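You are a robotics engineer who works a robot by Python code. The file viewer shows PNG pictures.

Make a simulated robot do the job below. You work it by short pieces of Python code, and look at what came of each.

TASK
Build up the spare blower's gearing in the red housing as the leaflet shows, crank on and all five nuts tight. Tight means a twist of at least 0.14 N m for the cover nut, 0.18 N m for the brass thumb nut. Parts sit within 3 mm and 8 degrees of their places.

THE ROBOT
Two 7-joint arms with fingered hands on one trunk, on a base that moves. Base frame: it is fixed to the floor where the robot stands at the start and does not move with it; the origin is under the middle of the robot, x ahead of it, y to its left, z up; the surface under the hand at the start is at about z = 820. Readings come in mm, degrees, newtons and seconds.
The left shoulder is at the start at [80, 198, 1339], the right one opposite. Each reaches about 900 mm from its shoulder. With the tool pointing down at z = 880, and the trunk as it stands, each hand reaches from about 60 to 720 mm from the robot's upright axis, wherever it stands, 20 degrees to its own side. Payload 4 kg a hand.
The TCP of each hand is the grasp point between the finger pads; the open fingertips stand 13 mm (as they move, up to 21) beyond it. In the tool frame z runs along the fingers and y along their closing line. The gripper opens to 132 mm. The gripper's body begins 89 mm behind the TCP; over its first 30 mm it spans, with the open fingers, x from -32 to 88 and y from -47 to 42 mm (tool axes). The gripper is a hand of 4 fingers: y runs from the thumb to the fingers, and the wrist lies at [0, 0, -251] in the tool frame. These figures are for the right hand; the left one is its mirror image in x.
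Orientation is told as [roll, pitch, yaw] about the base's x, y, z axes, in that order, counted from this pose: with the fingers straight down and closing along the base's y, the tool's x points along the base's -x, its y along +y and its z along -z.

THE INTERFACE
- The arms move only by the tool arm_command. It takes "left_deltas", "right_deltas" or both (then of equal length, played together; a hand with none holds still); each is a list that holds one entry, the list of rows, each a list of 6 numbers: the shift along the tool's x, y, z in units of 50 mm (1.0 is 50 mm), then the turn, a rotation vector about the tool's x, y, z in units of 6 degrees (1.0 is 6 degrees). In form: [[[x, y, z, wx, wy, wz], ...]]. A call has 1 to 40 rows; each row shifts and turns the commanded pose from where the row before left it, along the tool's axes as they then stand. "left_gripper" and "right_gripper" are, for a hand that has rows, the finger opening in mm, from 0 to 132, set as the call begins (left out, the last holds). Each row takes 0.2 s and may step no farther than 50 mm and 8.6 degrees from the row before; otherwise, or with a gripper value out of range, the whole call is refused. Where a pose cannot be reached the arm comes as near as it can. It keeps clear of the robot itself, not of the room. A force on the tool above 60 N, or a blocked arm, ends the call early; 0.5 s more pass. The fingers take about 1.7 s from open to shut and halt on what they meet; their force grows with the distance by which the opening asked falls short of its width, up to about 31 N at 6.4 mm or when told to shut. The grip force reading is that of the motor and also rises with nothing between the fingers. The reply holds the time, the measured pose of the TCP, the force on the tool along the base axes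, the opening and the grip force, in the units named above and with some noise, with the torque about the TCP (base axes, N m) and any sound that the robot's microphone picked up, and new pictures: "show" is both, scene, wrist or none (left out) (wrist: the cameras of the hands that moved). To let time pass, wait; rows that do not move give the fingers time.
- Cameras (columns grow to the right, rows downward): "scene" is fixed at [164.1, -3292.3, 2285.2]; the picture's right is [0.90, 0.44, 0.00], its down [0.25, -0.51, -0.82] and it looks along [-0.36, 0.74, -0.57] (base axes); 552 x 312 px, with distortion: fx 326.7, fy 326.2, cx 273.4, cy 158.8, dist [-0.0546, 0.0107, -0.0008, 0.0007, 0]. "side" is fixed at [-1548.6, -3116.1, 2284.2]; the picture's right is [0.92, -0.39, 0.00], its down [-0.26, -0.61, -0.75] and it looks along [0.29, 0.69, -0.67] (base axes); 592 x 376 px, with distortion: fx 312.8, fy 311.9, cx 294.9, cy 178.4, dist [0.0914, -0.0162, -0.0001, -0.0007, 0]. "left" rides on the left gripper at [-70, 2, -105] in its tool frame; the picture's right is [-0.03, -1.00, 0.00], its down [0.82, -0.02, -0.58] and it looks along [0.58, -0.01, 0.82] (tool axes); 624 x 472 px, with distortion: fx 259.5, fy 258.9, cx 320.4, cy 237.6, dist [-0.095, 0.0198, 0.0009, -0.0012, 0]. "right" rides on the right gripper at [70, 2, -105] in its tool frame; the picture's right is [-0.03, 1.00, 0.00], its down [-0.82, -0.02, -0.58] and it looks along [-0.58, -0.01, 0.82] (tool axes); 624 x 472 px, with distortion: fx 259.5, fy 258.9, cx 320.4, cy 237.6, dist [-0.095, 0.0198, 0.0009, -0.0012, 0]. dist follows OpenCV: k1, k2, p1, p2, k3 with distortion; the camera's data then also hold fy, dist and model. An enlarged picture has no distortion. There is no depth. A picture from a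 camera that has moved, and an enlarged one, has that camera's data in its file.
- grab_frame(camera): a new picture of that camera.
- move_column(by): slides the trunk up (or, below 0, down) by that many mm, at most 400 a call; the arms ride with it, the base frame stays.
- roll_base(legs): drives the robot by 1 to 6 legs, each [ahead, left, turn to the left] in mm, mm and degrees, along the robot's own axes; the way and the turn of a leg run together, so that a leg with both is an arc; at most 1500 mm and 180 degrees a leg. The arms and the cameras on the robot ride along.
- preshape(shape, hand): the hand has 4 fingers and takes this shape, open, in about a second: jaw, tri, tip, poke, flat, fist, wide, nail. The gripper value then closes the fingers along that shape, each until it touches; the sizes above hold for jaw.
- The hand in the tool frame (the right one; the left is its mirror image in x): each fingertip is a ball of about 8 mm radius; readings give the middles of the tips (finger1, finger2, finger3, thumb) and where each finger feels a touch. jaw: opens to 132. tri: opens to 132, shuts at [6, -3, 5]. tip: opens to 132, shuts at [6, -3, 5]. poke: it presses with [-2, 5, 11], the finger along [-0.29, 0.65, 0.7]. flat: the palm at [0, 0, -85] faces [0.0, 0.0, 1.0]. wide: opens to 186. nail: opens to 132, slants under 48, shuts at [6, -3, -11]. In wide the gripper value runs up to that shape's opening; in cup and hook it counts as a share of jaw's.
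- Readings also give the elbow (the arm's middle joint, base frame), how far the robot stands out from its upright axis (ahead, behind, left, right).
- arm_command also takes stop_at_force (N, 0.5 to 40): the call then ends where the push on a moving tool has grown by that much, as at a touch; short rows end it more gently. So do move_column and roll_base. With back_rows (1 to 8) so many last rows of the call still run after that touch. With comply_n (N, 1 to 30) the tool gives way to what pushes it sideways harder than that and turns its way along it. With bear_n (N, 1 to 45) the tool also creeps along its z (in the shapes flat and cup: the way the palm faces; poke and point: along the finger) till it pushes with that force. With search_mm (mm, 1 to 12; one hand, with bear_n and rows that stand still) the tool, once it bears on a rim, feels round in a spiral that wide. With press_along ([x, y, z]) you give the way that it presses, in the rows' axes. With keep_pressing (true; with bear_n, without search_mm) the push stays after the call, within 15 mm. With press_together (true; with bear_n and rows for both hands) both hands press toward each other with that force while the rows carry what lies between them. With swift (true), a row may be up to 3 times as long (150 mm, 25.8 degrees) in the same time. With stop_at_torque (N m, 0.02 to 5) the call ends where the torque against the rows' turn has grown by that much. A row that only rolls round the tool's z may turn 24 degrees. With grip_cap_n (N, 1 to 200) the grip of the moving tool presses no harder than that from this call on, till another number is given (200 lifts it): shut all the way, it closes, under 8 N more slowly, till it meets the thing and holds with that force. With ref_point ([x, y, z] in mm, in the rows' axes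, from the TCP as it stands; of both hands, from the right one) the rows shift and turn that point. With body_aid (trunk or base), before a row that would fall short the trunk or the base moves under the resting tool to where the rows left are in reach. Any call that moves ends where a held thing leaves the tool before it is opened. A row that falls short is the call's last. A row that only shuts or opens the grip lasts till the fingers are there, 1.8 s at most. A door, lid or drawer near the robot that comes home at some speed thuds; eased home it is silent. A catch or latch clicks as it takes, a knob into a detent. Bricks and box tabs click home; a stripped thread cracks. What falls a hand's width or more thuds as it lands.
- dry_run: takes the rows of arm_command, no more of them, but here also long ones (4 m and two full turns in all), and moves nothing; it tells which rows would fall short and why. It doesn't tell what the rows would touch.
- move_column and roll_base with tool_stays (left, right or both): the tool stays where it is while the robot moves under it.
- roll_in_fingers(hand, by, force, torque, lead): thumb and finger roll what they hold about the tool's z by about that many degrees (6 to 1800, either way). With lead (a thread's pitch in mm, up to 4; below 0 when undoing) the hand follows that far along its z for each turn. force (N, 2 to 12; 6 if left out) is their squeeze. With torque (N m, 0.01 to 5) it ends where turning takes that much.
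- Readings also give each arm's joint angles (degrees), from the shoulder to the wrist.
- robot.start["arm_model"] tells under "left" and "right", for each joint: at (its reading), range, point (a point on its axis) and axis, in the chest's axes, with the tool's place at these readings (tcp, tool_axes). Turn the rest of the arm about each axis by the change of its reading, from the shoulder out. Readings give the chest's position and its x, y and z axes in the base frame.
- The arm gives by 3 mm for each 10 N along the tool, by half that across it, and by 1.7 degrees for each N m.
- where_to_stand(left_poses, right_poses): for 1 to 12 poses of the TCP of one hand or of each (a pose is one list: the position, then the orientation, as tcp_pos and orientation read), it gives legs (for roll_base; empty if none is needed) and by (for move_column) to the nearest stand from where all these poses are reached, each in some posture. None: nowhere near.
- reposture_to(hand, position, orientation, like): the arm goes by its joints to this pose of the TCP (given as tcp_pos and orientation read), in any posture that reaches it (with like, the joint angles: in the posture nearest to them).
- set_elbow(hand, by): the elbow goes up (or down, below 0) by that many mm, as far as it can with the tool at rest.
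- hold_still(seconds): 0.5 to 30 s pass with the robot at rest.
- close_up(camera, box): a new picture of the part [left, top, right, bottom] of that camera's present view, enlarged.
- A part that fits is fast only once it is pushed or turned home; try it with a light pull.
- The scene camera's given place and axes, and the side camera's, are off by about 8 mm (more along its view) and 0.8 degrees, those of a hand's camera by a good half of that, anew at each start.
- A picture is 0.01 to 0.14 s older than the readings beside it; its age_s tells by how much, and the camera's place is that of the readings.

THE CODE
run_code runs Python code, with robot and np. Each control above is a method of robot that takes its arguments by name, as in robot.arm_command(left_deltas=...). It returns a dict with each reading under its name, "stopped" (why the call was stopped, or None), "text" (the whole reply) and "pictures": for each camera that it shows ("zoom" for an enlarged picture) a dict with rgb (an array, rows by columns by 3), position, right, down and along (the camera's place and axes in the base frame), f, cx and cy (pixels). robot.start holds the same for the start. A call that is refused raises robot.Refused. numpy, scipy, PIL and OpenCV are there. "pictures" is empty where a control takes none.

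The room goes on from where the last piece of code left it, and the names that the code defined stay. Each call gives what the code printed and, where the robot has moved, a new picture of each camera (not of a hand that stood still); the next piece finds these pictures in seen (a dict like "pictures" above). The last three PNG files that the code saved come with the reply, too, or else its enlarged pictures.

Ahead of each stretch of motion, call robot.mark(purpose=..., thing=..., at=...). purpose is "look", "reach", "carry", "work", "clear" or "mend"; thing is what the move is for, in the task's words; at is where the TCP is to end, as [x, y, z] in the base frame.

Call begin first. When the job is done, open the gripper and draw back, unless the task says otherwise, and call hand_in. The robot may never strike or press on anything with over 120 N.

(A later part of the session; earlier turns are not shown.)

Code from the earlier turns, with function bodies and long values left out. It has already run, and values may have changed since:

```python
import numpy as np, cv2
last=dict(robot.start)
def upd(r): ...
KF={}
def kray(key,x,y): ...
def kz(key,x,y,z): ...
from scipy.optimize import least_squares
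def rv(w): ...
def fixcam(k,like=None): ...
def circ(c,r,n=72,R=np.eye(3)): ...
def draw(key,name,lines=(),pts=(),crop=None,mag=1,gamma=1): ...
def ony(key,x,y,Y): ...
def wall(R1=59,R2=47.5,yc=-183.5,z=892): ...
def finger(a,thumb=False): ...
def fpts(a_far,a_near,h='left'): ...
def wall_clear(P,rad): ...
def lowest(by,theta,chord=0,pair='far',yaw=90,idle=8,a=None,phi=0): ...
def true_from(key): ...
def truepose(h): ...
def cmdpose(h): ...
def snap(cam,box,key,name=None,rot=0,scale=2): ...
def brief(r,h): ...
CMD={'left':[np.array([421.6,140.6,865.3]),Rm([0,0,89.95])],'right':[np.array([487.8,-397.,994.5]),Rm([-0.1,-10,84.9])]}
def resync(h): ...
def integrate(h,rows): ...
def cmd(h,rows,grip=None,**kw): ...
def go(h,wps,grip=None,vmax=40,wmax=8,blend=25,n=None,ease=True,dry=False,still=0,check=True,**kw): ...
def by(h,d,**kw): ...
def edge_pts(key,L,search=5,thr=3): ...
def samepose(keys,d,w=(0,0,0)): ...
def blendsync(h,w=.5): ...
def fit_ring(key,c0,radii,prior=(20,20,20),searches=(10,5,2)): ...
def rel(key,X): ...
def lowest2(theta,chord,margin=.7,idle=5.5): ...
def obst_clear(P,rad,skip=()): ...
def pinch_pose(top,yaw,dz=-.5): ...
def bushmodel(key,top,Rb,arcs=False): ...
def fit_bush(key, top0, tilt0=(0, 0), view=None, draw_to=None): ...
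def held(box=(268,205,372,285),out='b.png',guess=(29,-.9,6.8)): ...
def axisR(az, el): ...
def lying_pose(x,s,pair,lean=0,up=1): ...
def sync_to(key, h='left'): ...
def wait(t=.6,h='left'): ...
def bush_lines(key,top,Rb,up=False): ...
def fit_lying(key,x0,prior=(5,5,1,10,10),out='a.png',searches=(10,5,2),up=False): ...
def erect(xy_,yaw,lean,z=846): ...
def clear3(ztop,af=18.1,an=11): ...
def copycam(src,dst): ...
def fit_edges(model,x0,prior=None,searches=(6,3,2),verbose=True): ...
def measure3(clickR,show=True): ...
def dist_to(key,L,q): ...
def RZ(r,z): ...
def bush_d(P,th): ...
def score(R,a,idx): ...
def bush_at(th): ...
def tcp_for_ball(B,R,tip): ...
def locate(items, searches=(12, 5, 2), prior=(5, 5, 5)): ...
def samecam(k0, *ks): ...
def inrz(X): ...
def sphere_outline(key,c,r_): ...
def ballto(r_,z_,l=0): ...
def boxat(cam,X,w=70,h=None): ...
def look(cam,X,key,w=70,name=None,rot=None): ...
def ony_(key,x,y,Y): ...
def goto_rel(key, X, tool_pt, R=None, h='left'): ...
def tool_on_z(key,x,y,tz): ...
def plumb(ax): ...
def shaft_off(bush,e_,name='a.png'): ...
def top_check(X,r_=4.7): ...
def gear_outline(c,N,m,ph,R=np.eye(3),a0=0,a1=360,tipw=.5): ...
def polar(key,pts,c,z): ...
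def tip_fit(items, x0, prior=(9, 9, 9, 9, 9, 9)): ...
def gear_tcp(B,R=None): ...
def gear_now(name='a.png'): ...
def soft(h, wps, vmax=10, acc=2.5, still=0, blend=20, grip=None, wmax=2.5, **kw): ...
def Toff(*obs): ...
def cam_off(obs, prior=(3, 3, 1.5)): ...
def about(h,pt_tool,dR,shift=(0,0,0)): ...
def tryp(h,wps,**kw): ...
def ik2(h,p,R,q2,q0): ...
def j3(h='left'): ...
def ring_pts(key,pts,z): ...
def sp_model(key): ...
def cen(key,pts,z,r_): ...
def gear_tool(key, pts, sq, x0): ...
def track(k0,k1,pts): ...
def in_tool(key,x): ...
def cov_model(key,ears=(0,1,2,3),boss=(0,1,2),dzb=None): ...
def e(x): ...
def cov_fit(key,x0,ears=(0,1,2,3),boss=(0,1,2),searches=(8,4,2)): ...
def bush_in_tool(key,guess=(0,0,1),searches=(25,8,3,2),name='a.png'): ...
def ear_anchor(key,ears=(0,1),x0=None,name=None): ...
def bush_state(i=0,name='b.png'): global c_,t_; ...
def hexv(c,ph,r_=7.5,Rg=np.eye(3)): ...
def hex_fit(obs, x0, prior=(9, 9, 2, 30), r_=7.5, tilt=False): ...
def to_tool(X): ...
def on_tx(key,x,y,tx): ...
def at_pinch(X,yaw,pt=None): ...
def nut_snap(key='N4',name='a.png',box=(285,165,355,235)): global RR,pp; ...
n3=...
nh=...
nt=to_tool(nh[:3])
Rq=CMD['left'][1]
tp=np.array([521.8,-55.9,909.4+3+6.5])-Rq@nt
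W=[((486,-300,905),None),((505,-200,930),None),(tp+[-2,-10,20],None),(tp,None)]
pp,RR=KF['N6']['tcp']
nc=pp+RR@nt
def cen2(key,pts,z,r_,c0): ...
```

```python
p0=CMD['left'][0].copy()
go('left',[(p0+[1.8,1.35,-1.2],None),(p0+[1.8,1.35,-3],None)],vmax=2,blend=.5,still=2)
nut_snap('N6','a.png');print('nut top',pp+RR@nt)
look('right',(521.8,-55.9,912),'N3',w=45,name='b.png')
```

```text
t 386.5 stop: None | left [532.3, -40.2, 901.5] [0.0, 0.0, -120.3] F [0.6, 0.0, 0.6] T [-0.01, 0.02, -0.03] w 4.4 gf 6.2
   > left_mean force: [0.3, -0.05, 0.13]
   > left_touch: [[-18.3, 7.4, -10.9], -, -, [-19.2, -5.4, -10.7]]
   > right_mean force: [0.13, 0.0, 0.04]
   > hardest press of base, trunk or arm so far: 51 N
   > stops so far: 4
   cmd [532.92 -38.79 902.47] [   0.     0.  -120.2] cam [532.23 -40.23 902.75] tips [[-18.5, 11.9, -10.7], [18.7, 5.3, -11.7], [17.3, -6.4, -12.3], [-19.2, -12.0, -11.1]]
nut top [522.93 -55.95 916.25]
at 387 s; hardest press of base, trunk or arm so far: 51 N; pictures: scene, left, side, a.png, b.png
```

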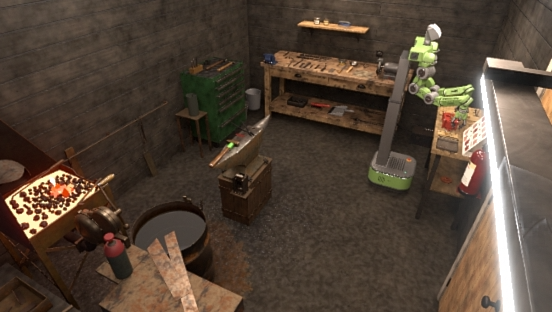

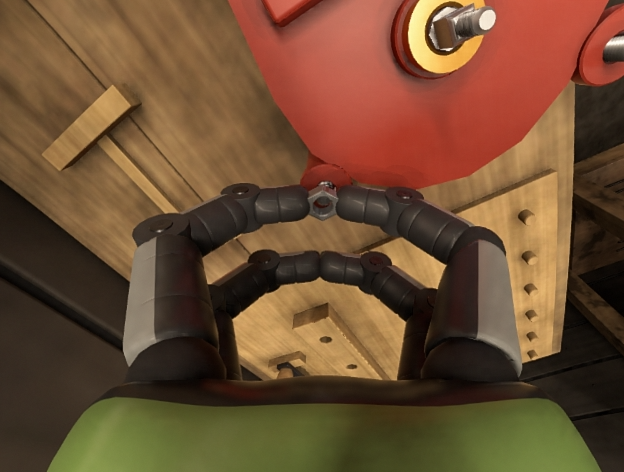

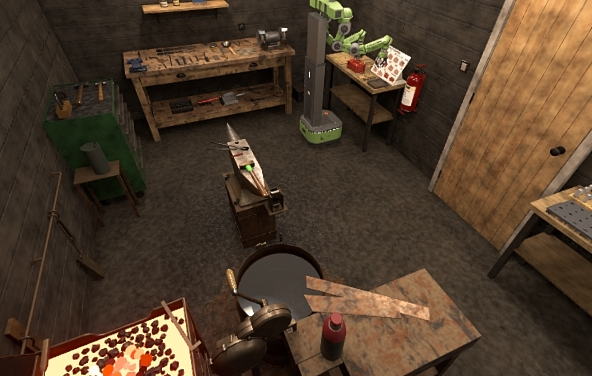

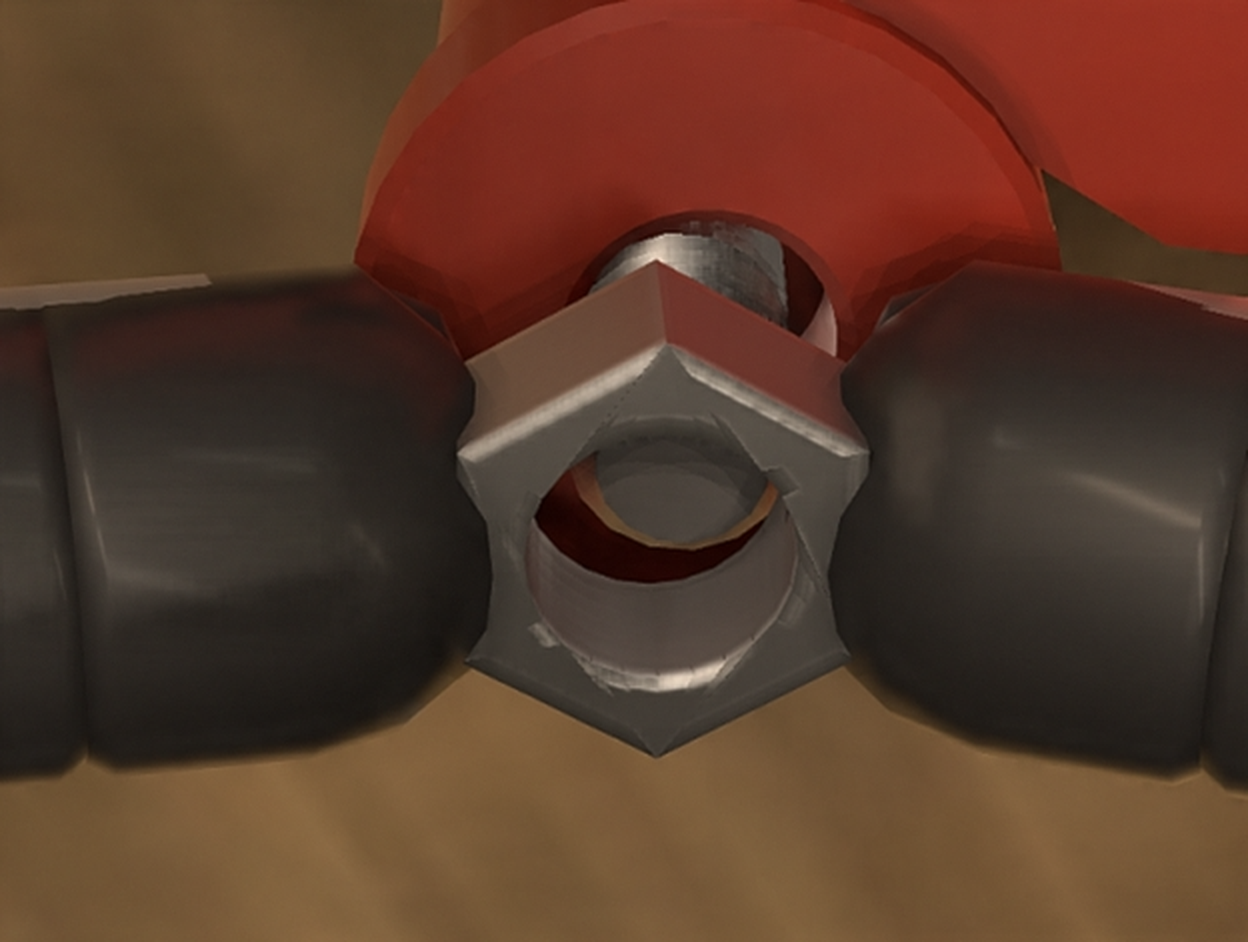

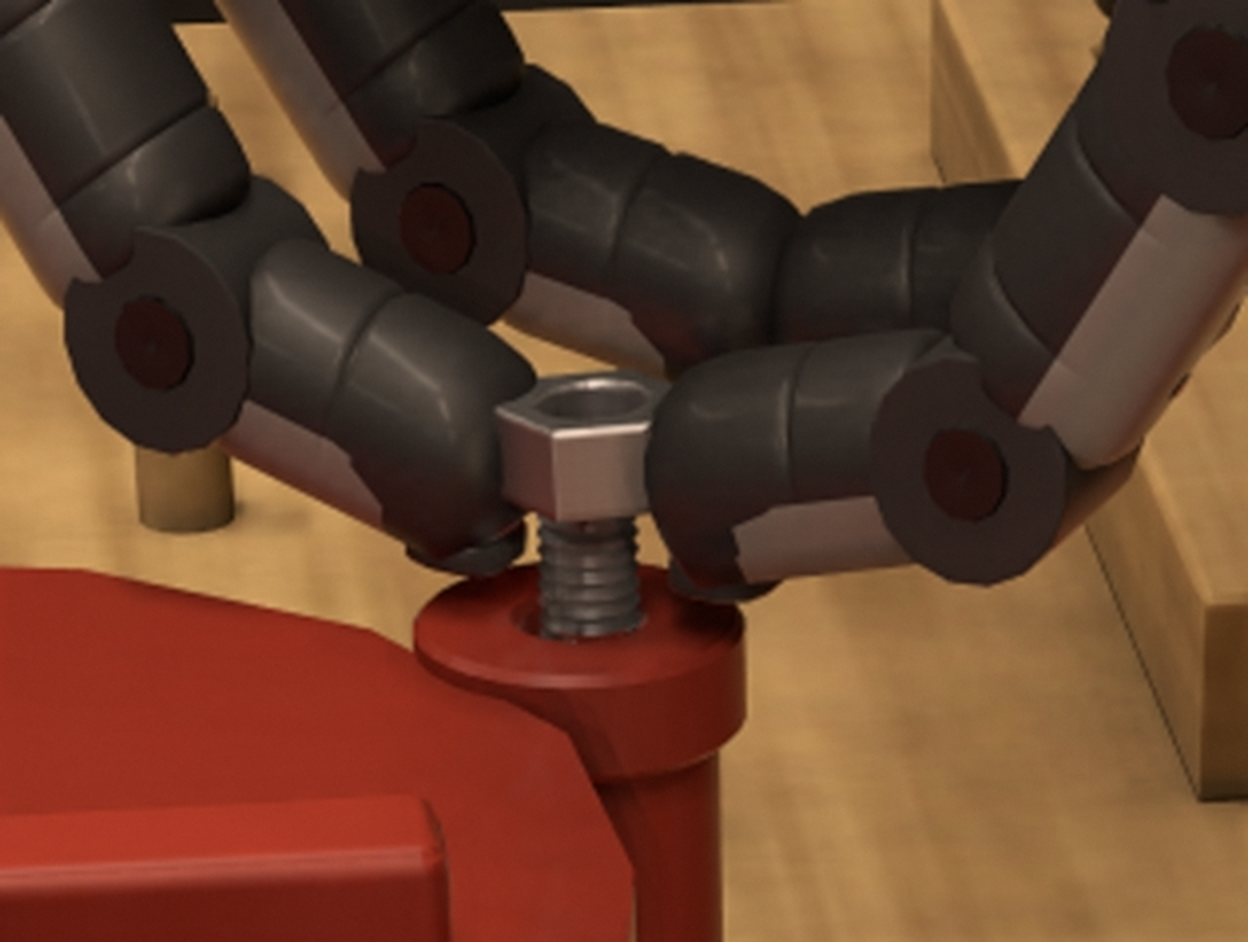

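```python
nc=pp+RR@nt
bb=cen2('N6',[(538,520),(580,562),(648,582),(720,562),(778,495)],nc[2]-6.3,4.2,nc)[0]
st=cen2('N6',[(596,455),(603,495),(635,530),(683,543),(735,527),(765,492)],909.5,2.8,nc);print(bb,st,st[0]-bb)
d=(st[0]-bb)*0.7
p0=CMD['left'][0].copy()
go('left',[(p0+np.r_[d,-1],None),(p0+np.r_[d,-5],None)],vmax=1.2,blend=.5,stop_at_force=2,still=2)
nut_snap('N6','a.png');print('nut top',pp+RR@nt)
look('right',(521.8,-55.9,912),'N3',w=45,name='b.png')
```

```text
[523.27 -55.86] (array([522.48, -55.26]), np.float64(0.16)) [-0.8  0.6]
t 388.8 stop: stopped in row 9 (left hand): the force on the tool changed by as much as was asked; the commanded pose now lies on the row's line, as far along as the tool got | left [531.2, -38.6, 897.6] [0.0, -0.1, -120.3] F [-0.8, 0.7, 2.0] T [0.02, -0.01, -0.01] w 4.4 gf 6.3
   > left_mean force: [-0.87, 0.3, 0.88]
   > left_touch: [[-17.6, 5.5, -11.2], -, -, [-19.1, -7.2, -11.6]]
   > right_mean force: [-0.32, -0.49, -0.46]
   > hardest press of base, trunk or arm so far: 51 N
   > stops so far: 4
   > stopped in row 9 (left hand): the force on the tool changed by as much as was asked; the commanded pose now lies on the row's line, as far along as the tool got
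   resynced
   cmd [531.3  -39.08 897.71] [   0.    -0.1 -120.3] cam [531.55 -40.2  897.97] tips [[-18.5, 11.9, -10.7], [18.7, 5.3, -11.7], [17.3, -6.4, -12.3], [-19.2, -12.0, -11.1]]
nut top [522.24 -55.88 911.49]
at 389 s; hardest press of base, trunk or arm so far: 51 N; pictures: scene, left, side, a.png, b.png
```

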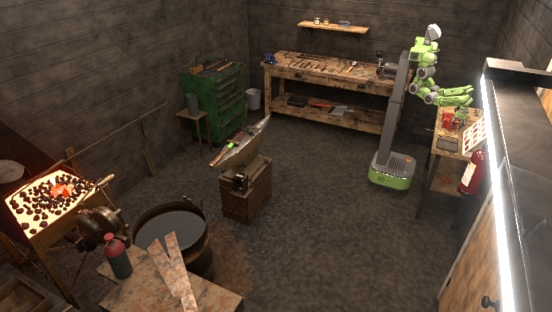

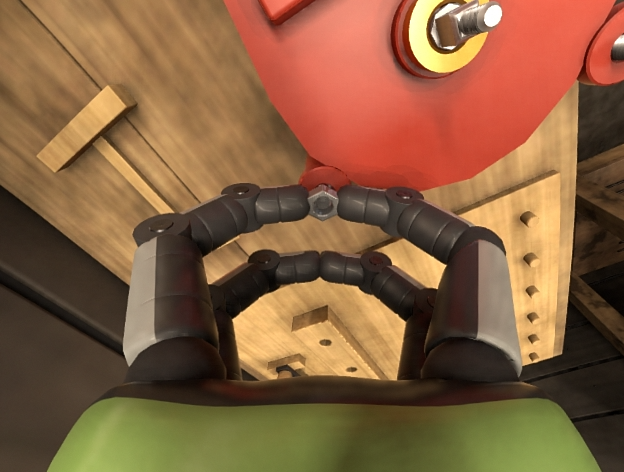

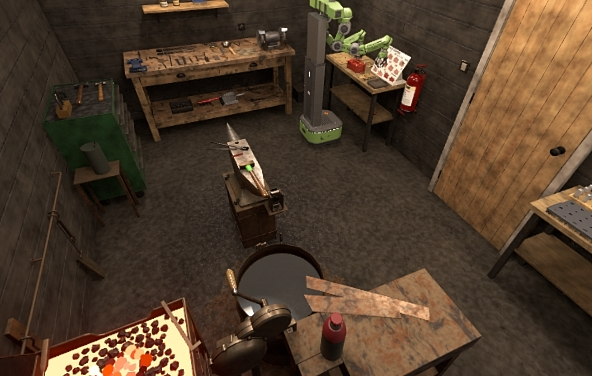

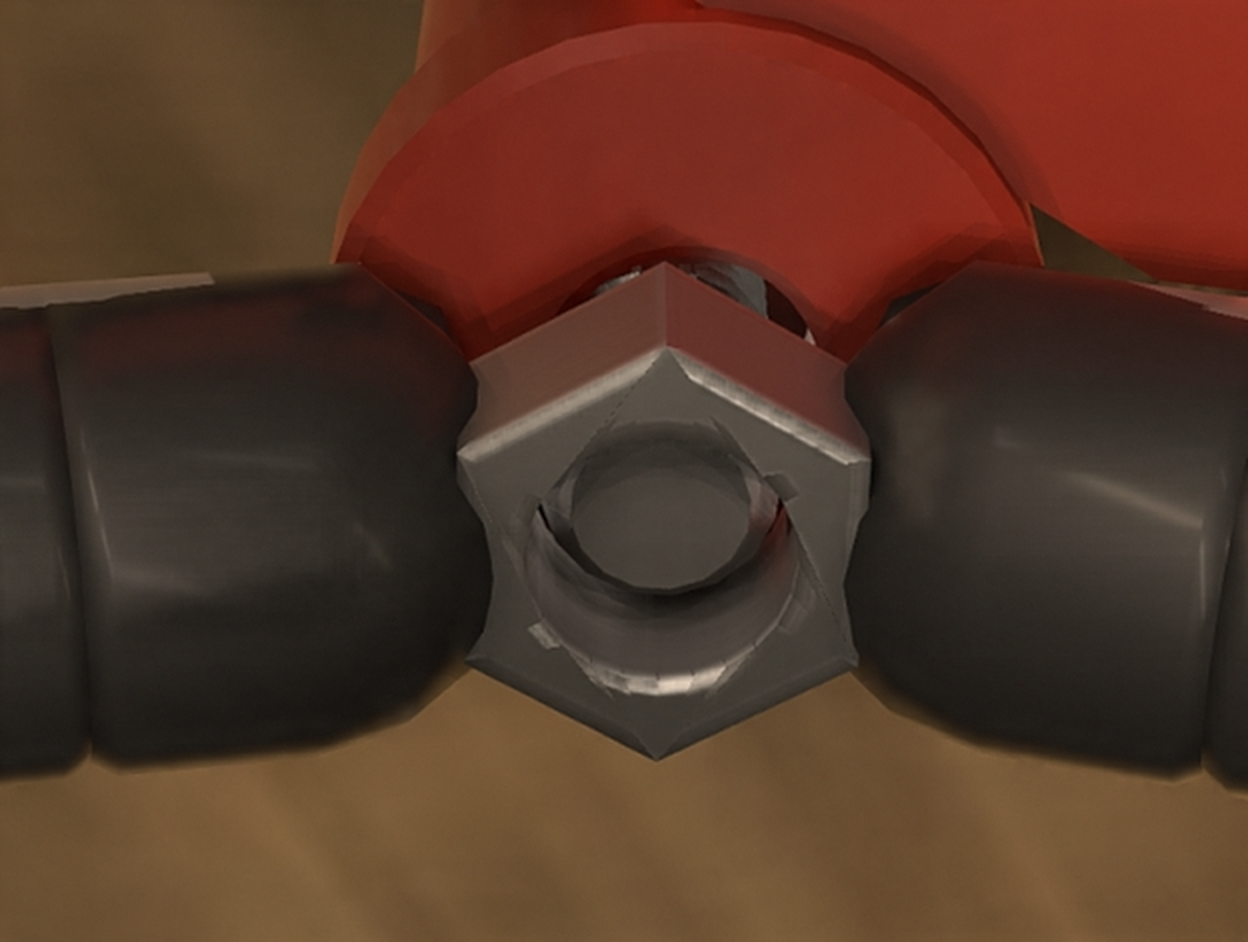

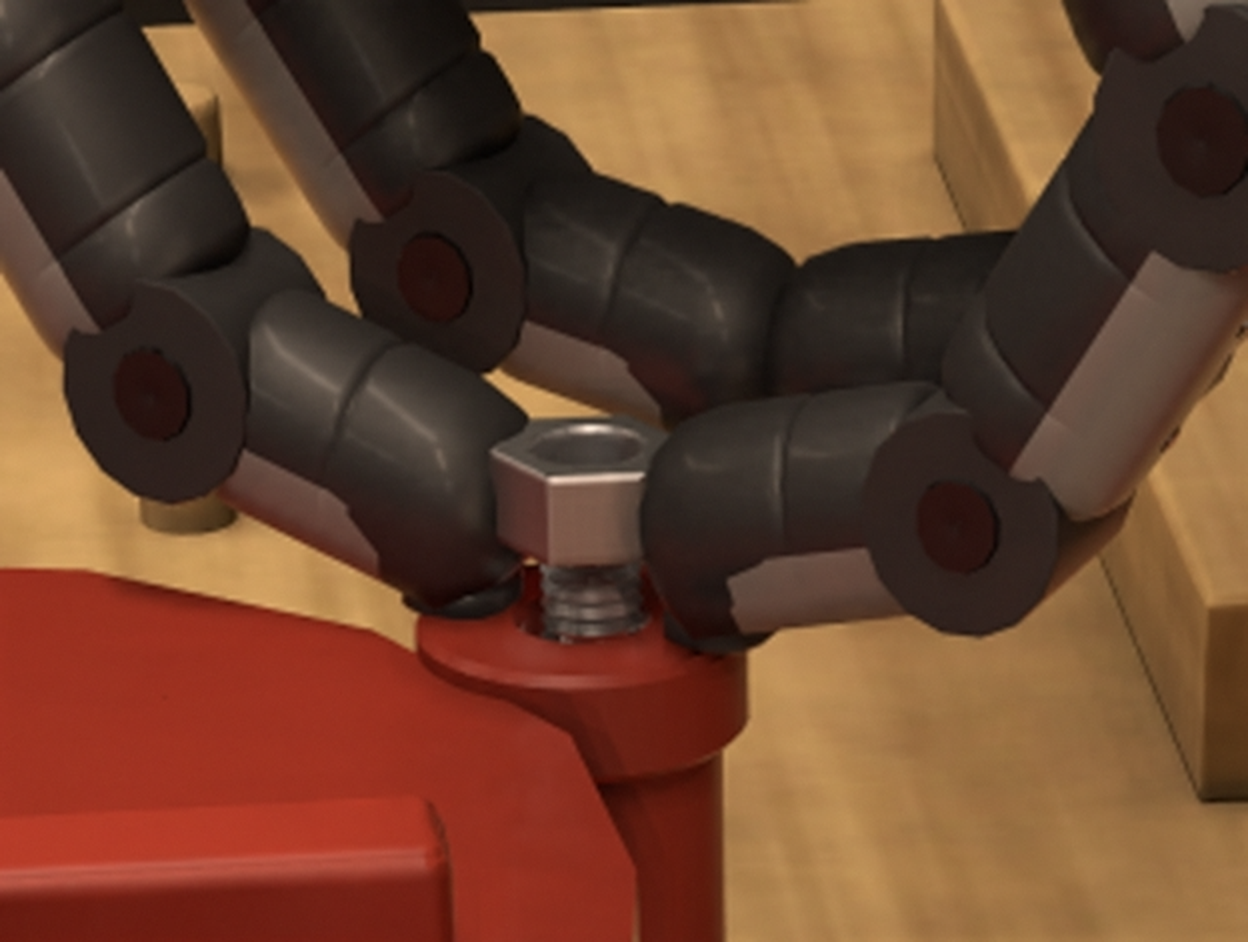

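```python
import inspect
nut_snap('N20','a.png',box=(250,140,390,260))
look('right',np.array([521.8,-55.9,905]),'R20',40,'b.png')
snap('left',[0,0,624,472],'L20','c.png')
print(last['text'])
```

```text
t: 388.8
left_tcp_pos: [531.2, -38.6, 897.6]
left_orientation: [0.0, -0.1, -120.3]
left_wrist_force: [-0.8, 0.7, 2.0]
left_mean force: [-0.87, 0.3, 0.88]
left_ft_torque: [0.02, -0.01, -0.01]
left_width: 4.4
left_finger_force: 6.3
left_shape: nail
left_fingertips: [[-18.5, 11.9, -10.7], [18.7, 5.3, -11.7], [17.3, -6.4, -12.3], [-19.2, -12.0, -11.1]]
left_touch: [[-17.6, 5.5, -11.2], -, -, [-19.1, -7.2, -11.6]]
left_joint angles: [-15.3, -2.4, 36.3, 80.2, 117.4, 151.1, 102.3]
left_elbow: [248.3, 40.5, 1060.9]
right_tcp_pos: [486.7, -505.8, 994.8]
right_orientation: [-0.1, -10.0, 84.8]
right_wrist_force: [-0.2, 0.0, -0.2]
right_mean force: [-0.32, -0.49, -0.46]
right_ft_torque: [-0.02, 0.01, 0.01]
right_width: 25.1
right_finger_force: 0.0
right_shape: jaw
right_fingertips: [[17.7, 21.2, 5.6], [-18.0, 21.3, 6.3], [-18.2, -20.0, 6.0], [18.2, -20.6, 4.7]]
right_joint angles: [33.0, -17.2, 83.7, 47.6, 115.2, 164.7, -98.3]
right_elbow: [233.7, -390.0, 1154.3]
left joints allow a turn about the tool's z of: [300.0, -80.0]
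trunk travel left (down, up): [-755.0, 85.0]
robot x, y, heading: [52.8, -125.6, 0.2]
stands out: [544.0, 275.0, 280.0, 495.0]
chest position: [57.3, -127.3, 1344.8]
chest axes: [[1.0, -0.0001, -0.0016], [0.0001, 1.0, 0.0007], [0.0016, -0.0007, 1.0]]
hardest press of base, trunk or arm so far: 51 N
stops so far: 4
stopped in row 9 (left hand): the force on the tool changed by as much as was asked; the commanded pose now lies on the row's line, as far along as the tool got
at 389 s; hardest press of base, trunk or arm so far: 51 N; pictures: a.png, b.png, c.png
```

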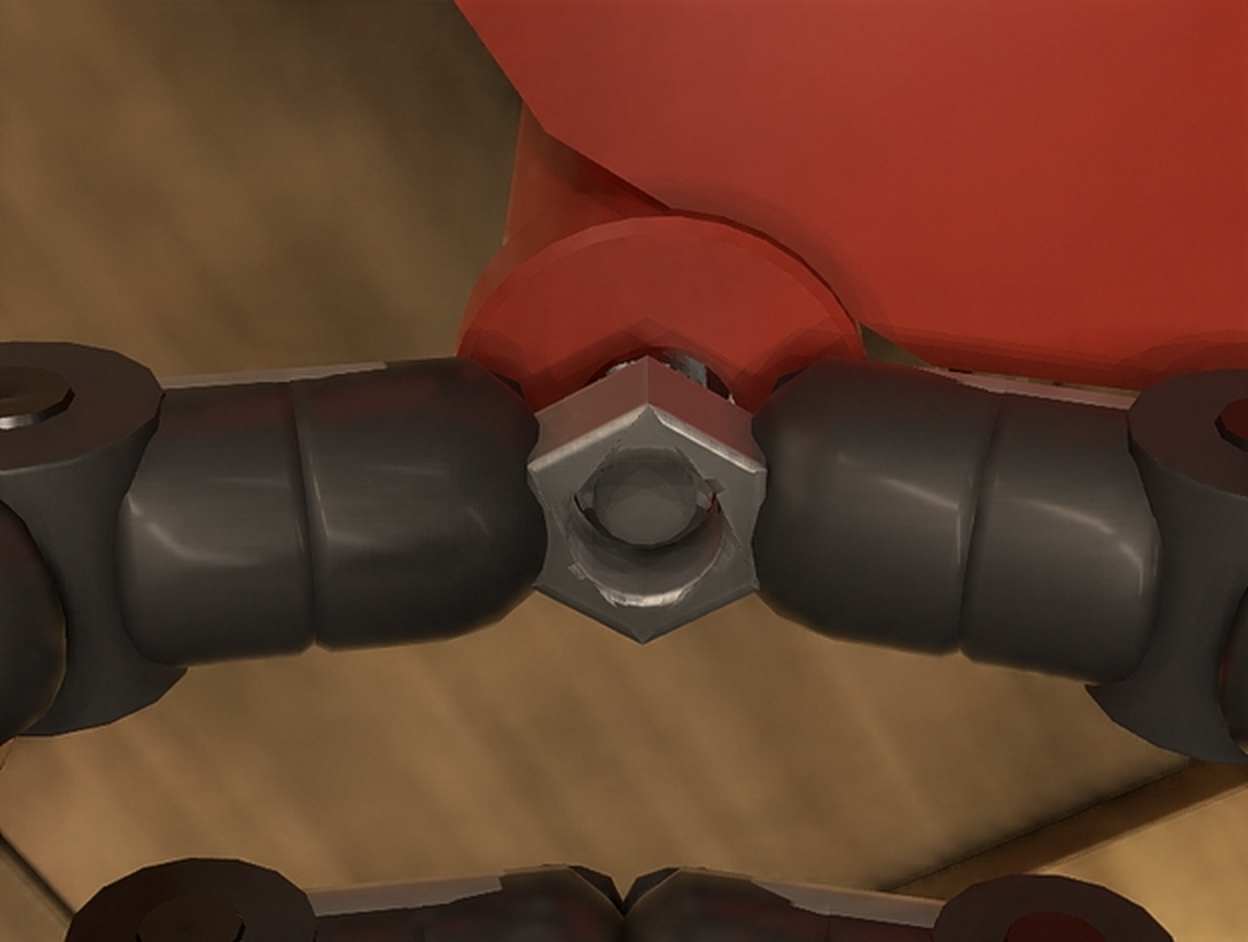

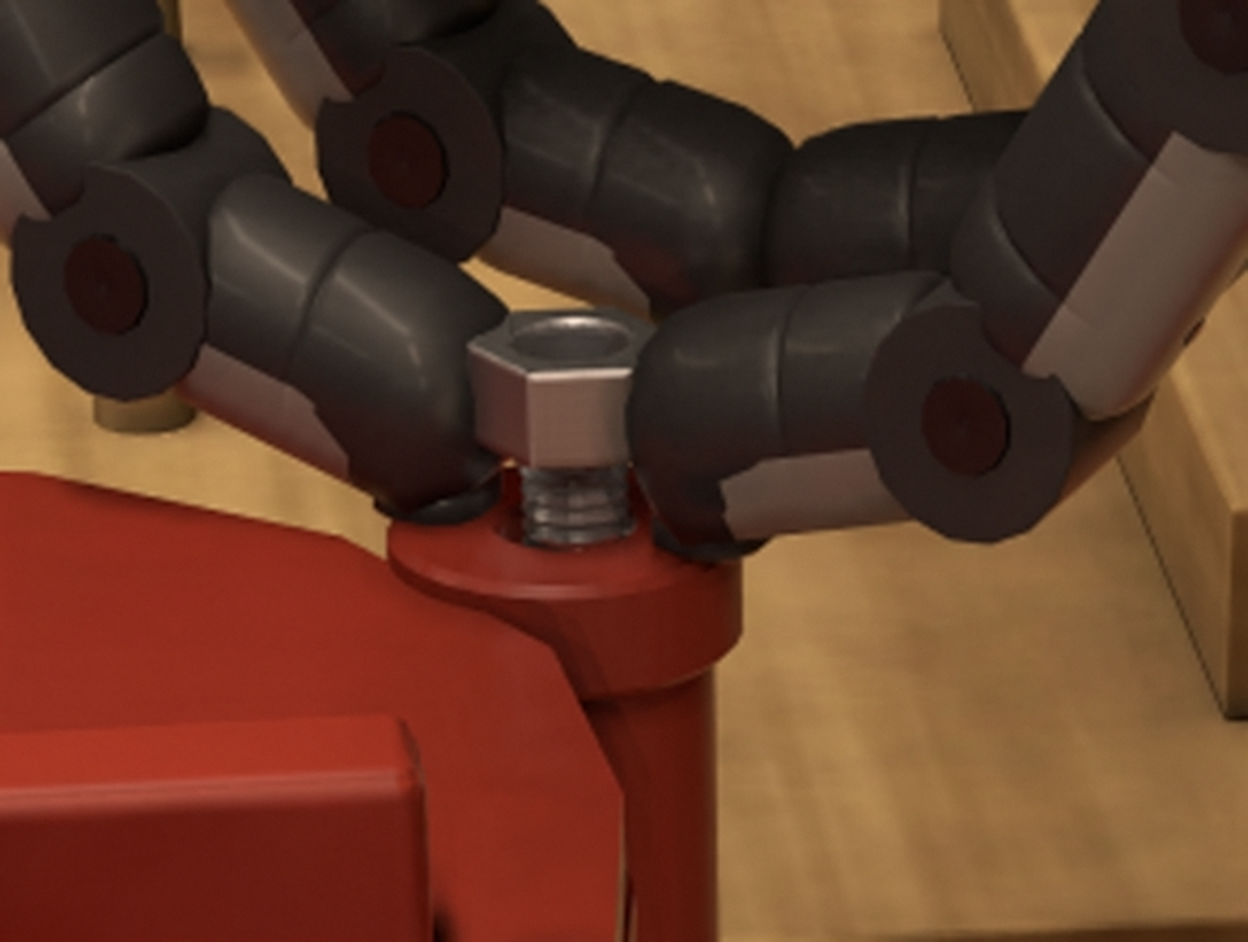

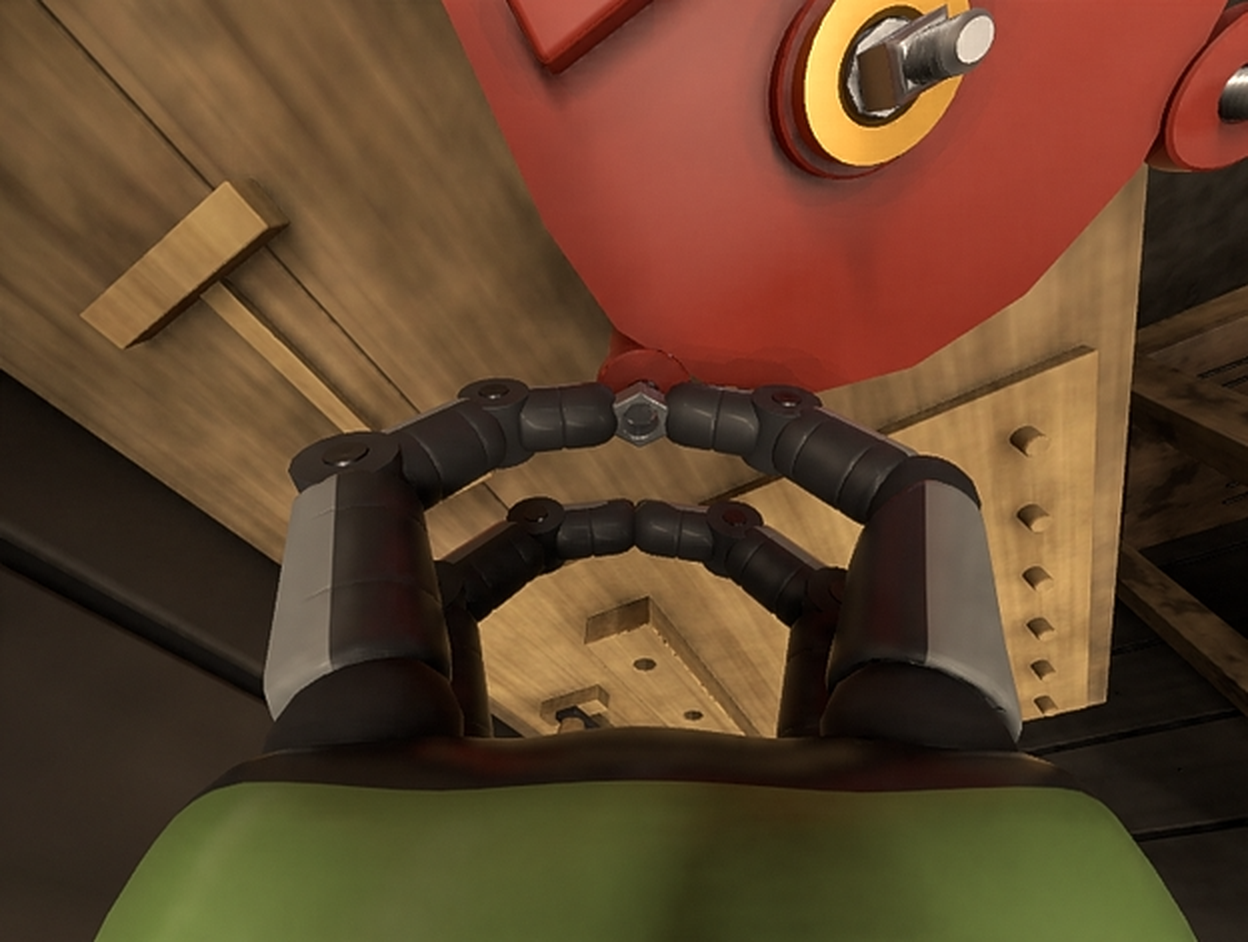

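```python
robot.mark(purpose='work',thing='cover nut (far left stud)',at=[531.3,-39.1,897.7])
r=upd(robot.roll_in_fingers(hand='left',by=360,force=6,torque=0.2,lead=0.2)); brief(r,'left'); print(r['left_fingertips'], r.get('left_touch'))
resync('left')
nut_snap('N21','a.png',box=(250,140,390,260))
look('right',np.array([521.8,-55.9,905]),'R21',40,'b.png')
```

```text
t 402.0 stop: the grip shut on nothing | left [532.3, -38.5, 898.9] [0.0, -0.2, 144.4] F [0.7, -0.8, 0.5] T [0.0, 0.0, 0.05] w 0.0 gf 6.0
   > left_mean force: [-0.19, -0.07, -0.04]
   > right_mean force: [0.21, -0.09, -0.12]
   > hardest press of base, trunk or arm so far: 51 N
   > stops so far: 4
   > fingers rolled: 85.0
   > strokes: 2
   > stopped: the grip shut on nothing
[[-18.0, 4.9, -10.2], [17.8, 6.2, -11.2], [18.2, -4.9, -11.3], [-17.3, -6.0, -10.9]] None
at 402 s; hardest press of base, trunk or arm so far: 51 N; pictures: scene, left, side, a.png, b.png
```

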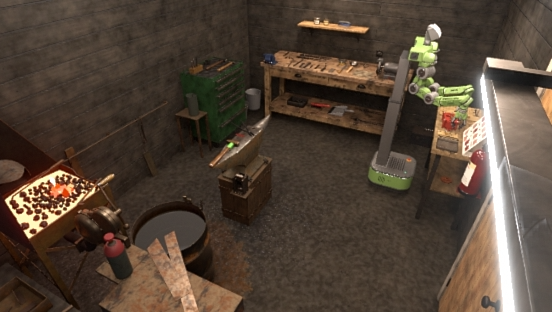

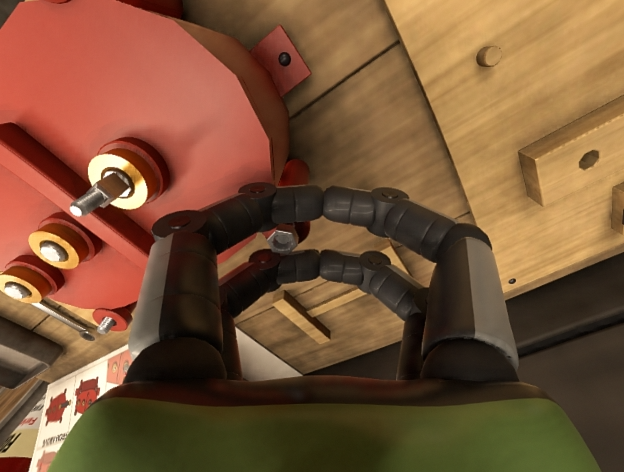

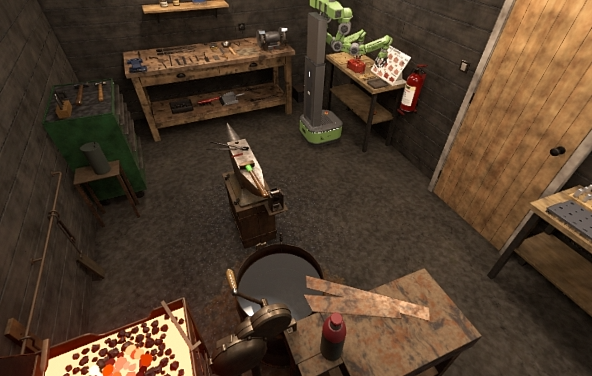

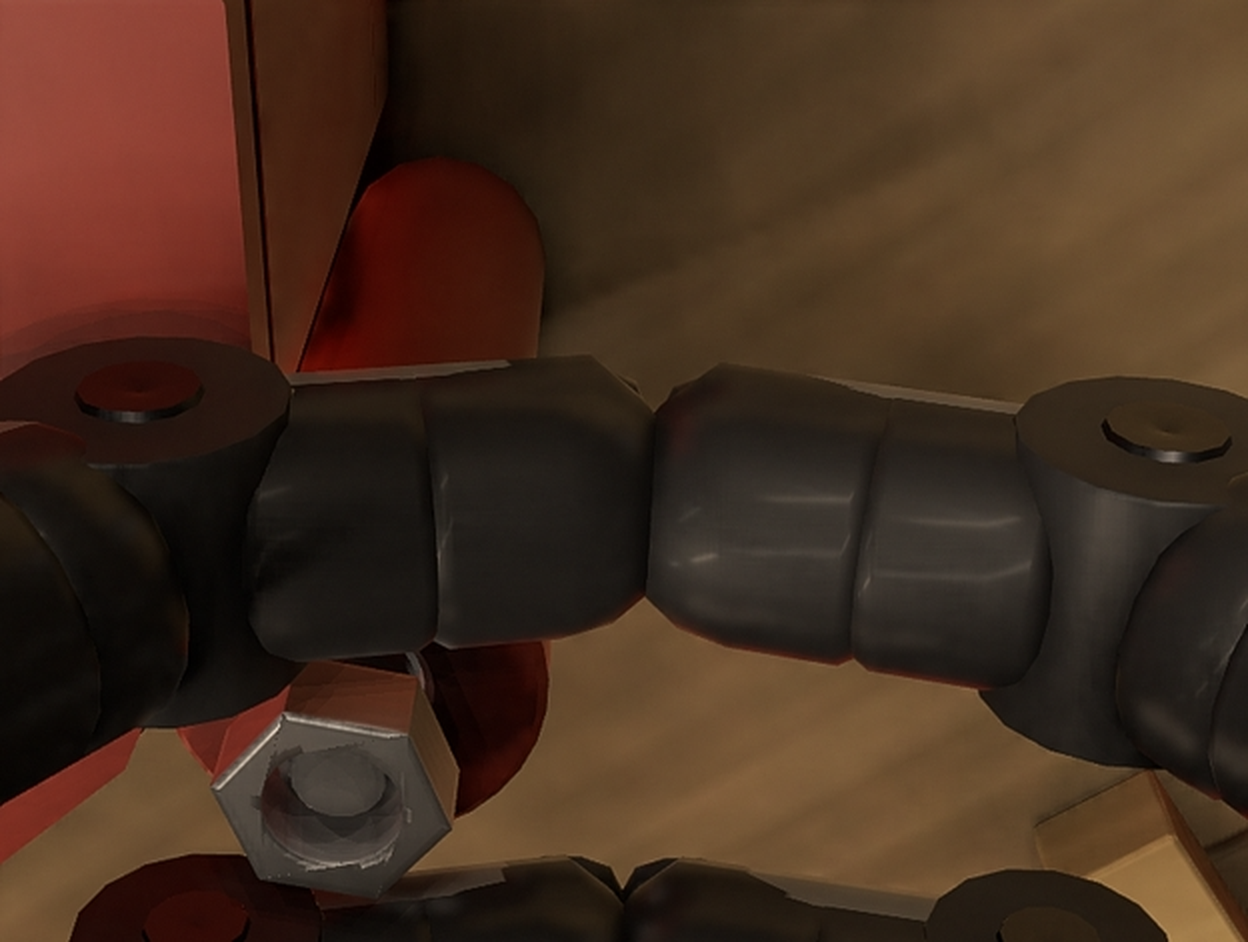

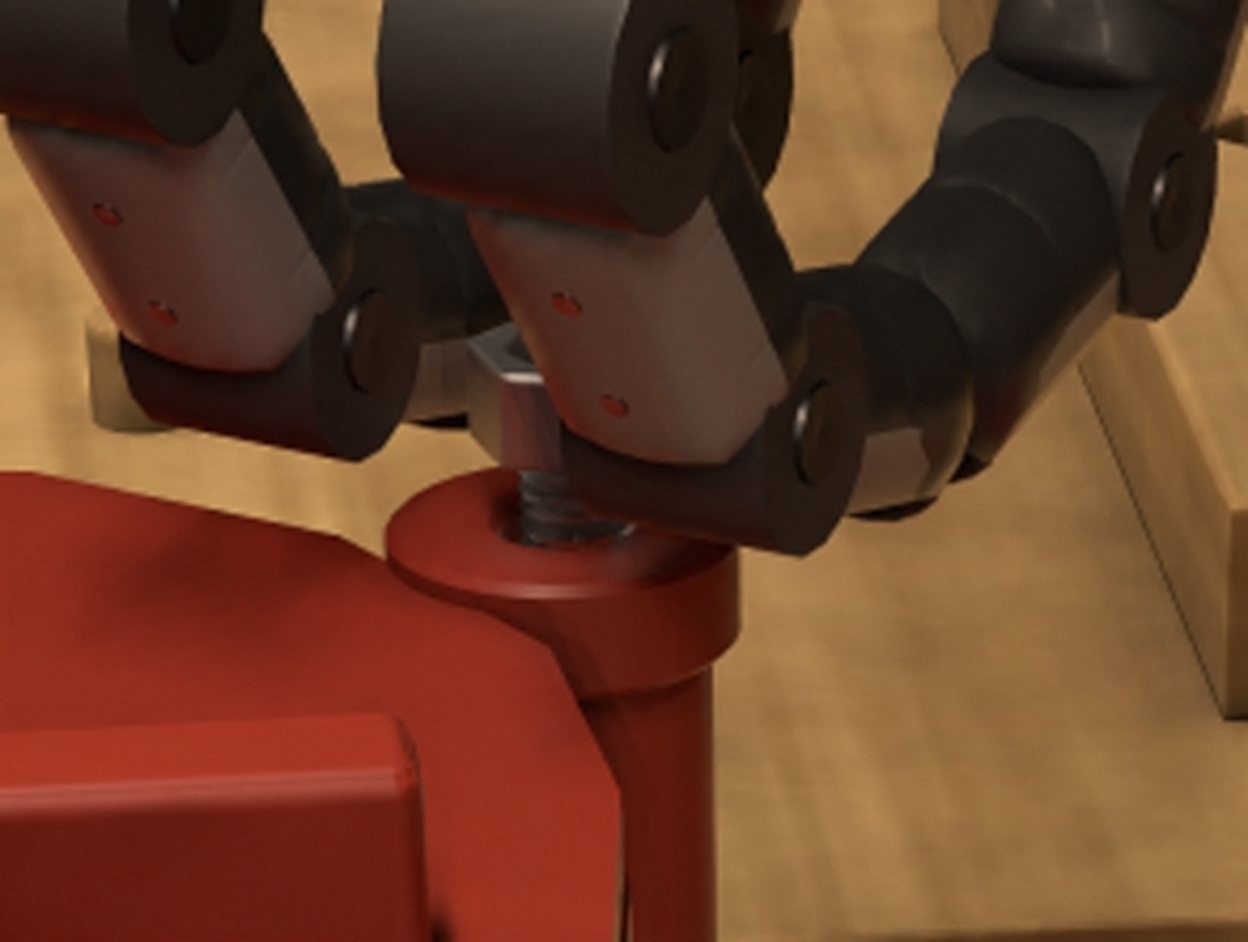

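```python
def tray(key,x,y):
    o,d=kray(key,x,y);p,R=KF[key]['tcp'];return R.T@(o-p),R.T@d
def tx(key,x,y,X):
    o,d=tray(key,x,y);return o+d*(X-o[0])/d[0]
for n_,q,X in [('DIP L',(495,392),-27),('DIP R',(785,398),-27),('PIP L',(345,455),-28),('PIP R',(915,470),-28),('DIP2 L',(540,517),9),('DIP2 R',(735,520),9)]:
    print(n_,tx('L20',*q,X))
snap('left',[0,0,624,472],'L21','c.png')
look('right',np.array([505,-70,925]),'R22',130,'b.png')
print(KF['R22']['tcp'], KF['L21']['tcp'])
```

```text
DIP L [-27.    32.8  -16.86]
DIP R [-27.   -32.36 -17.39]
PIP L [-28.    51.78 -44.5 ]
PIP R [-28.   -46.93 -46.56]
DIP2 L [  9.    26.27 -17.89]
DIP2 R [  9.   -26.27 -18.12]
(array([ 488.17, -506.15,  994.69]), array([[-0.09, -1.  ,  0.02],
       [-0.98,  0.09,  0.17],
       [-0.17, -0.  , -0.98]])) (array([530.99, -38.68, 898.96]), array([[ 0.81, -0.58, -0.01],
       [-0.58, -0.81,  0.  ],
       [-0.01,  0.  , -1.  ]]))
at 402 s; hardest press of base, trunk or arm so far: 51 N; pictures: c.png, b.png
```

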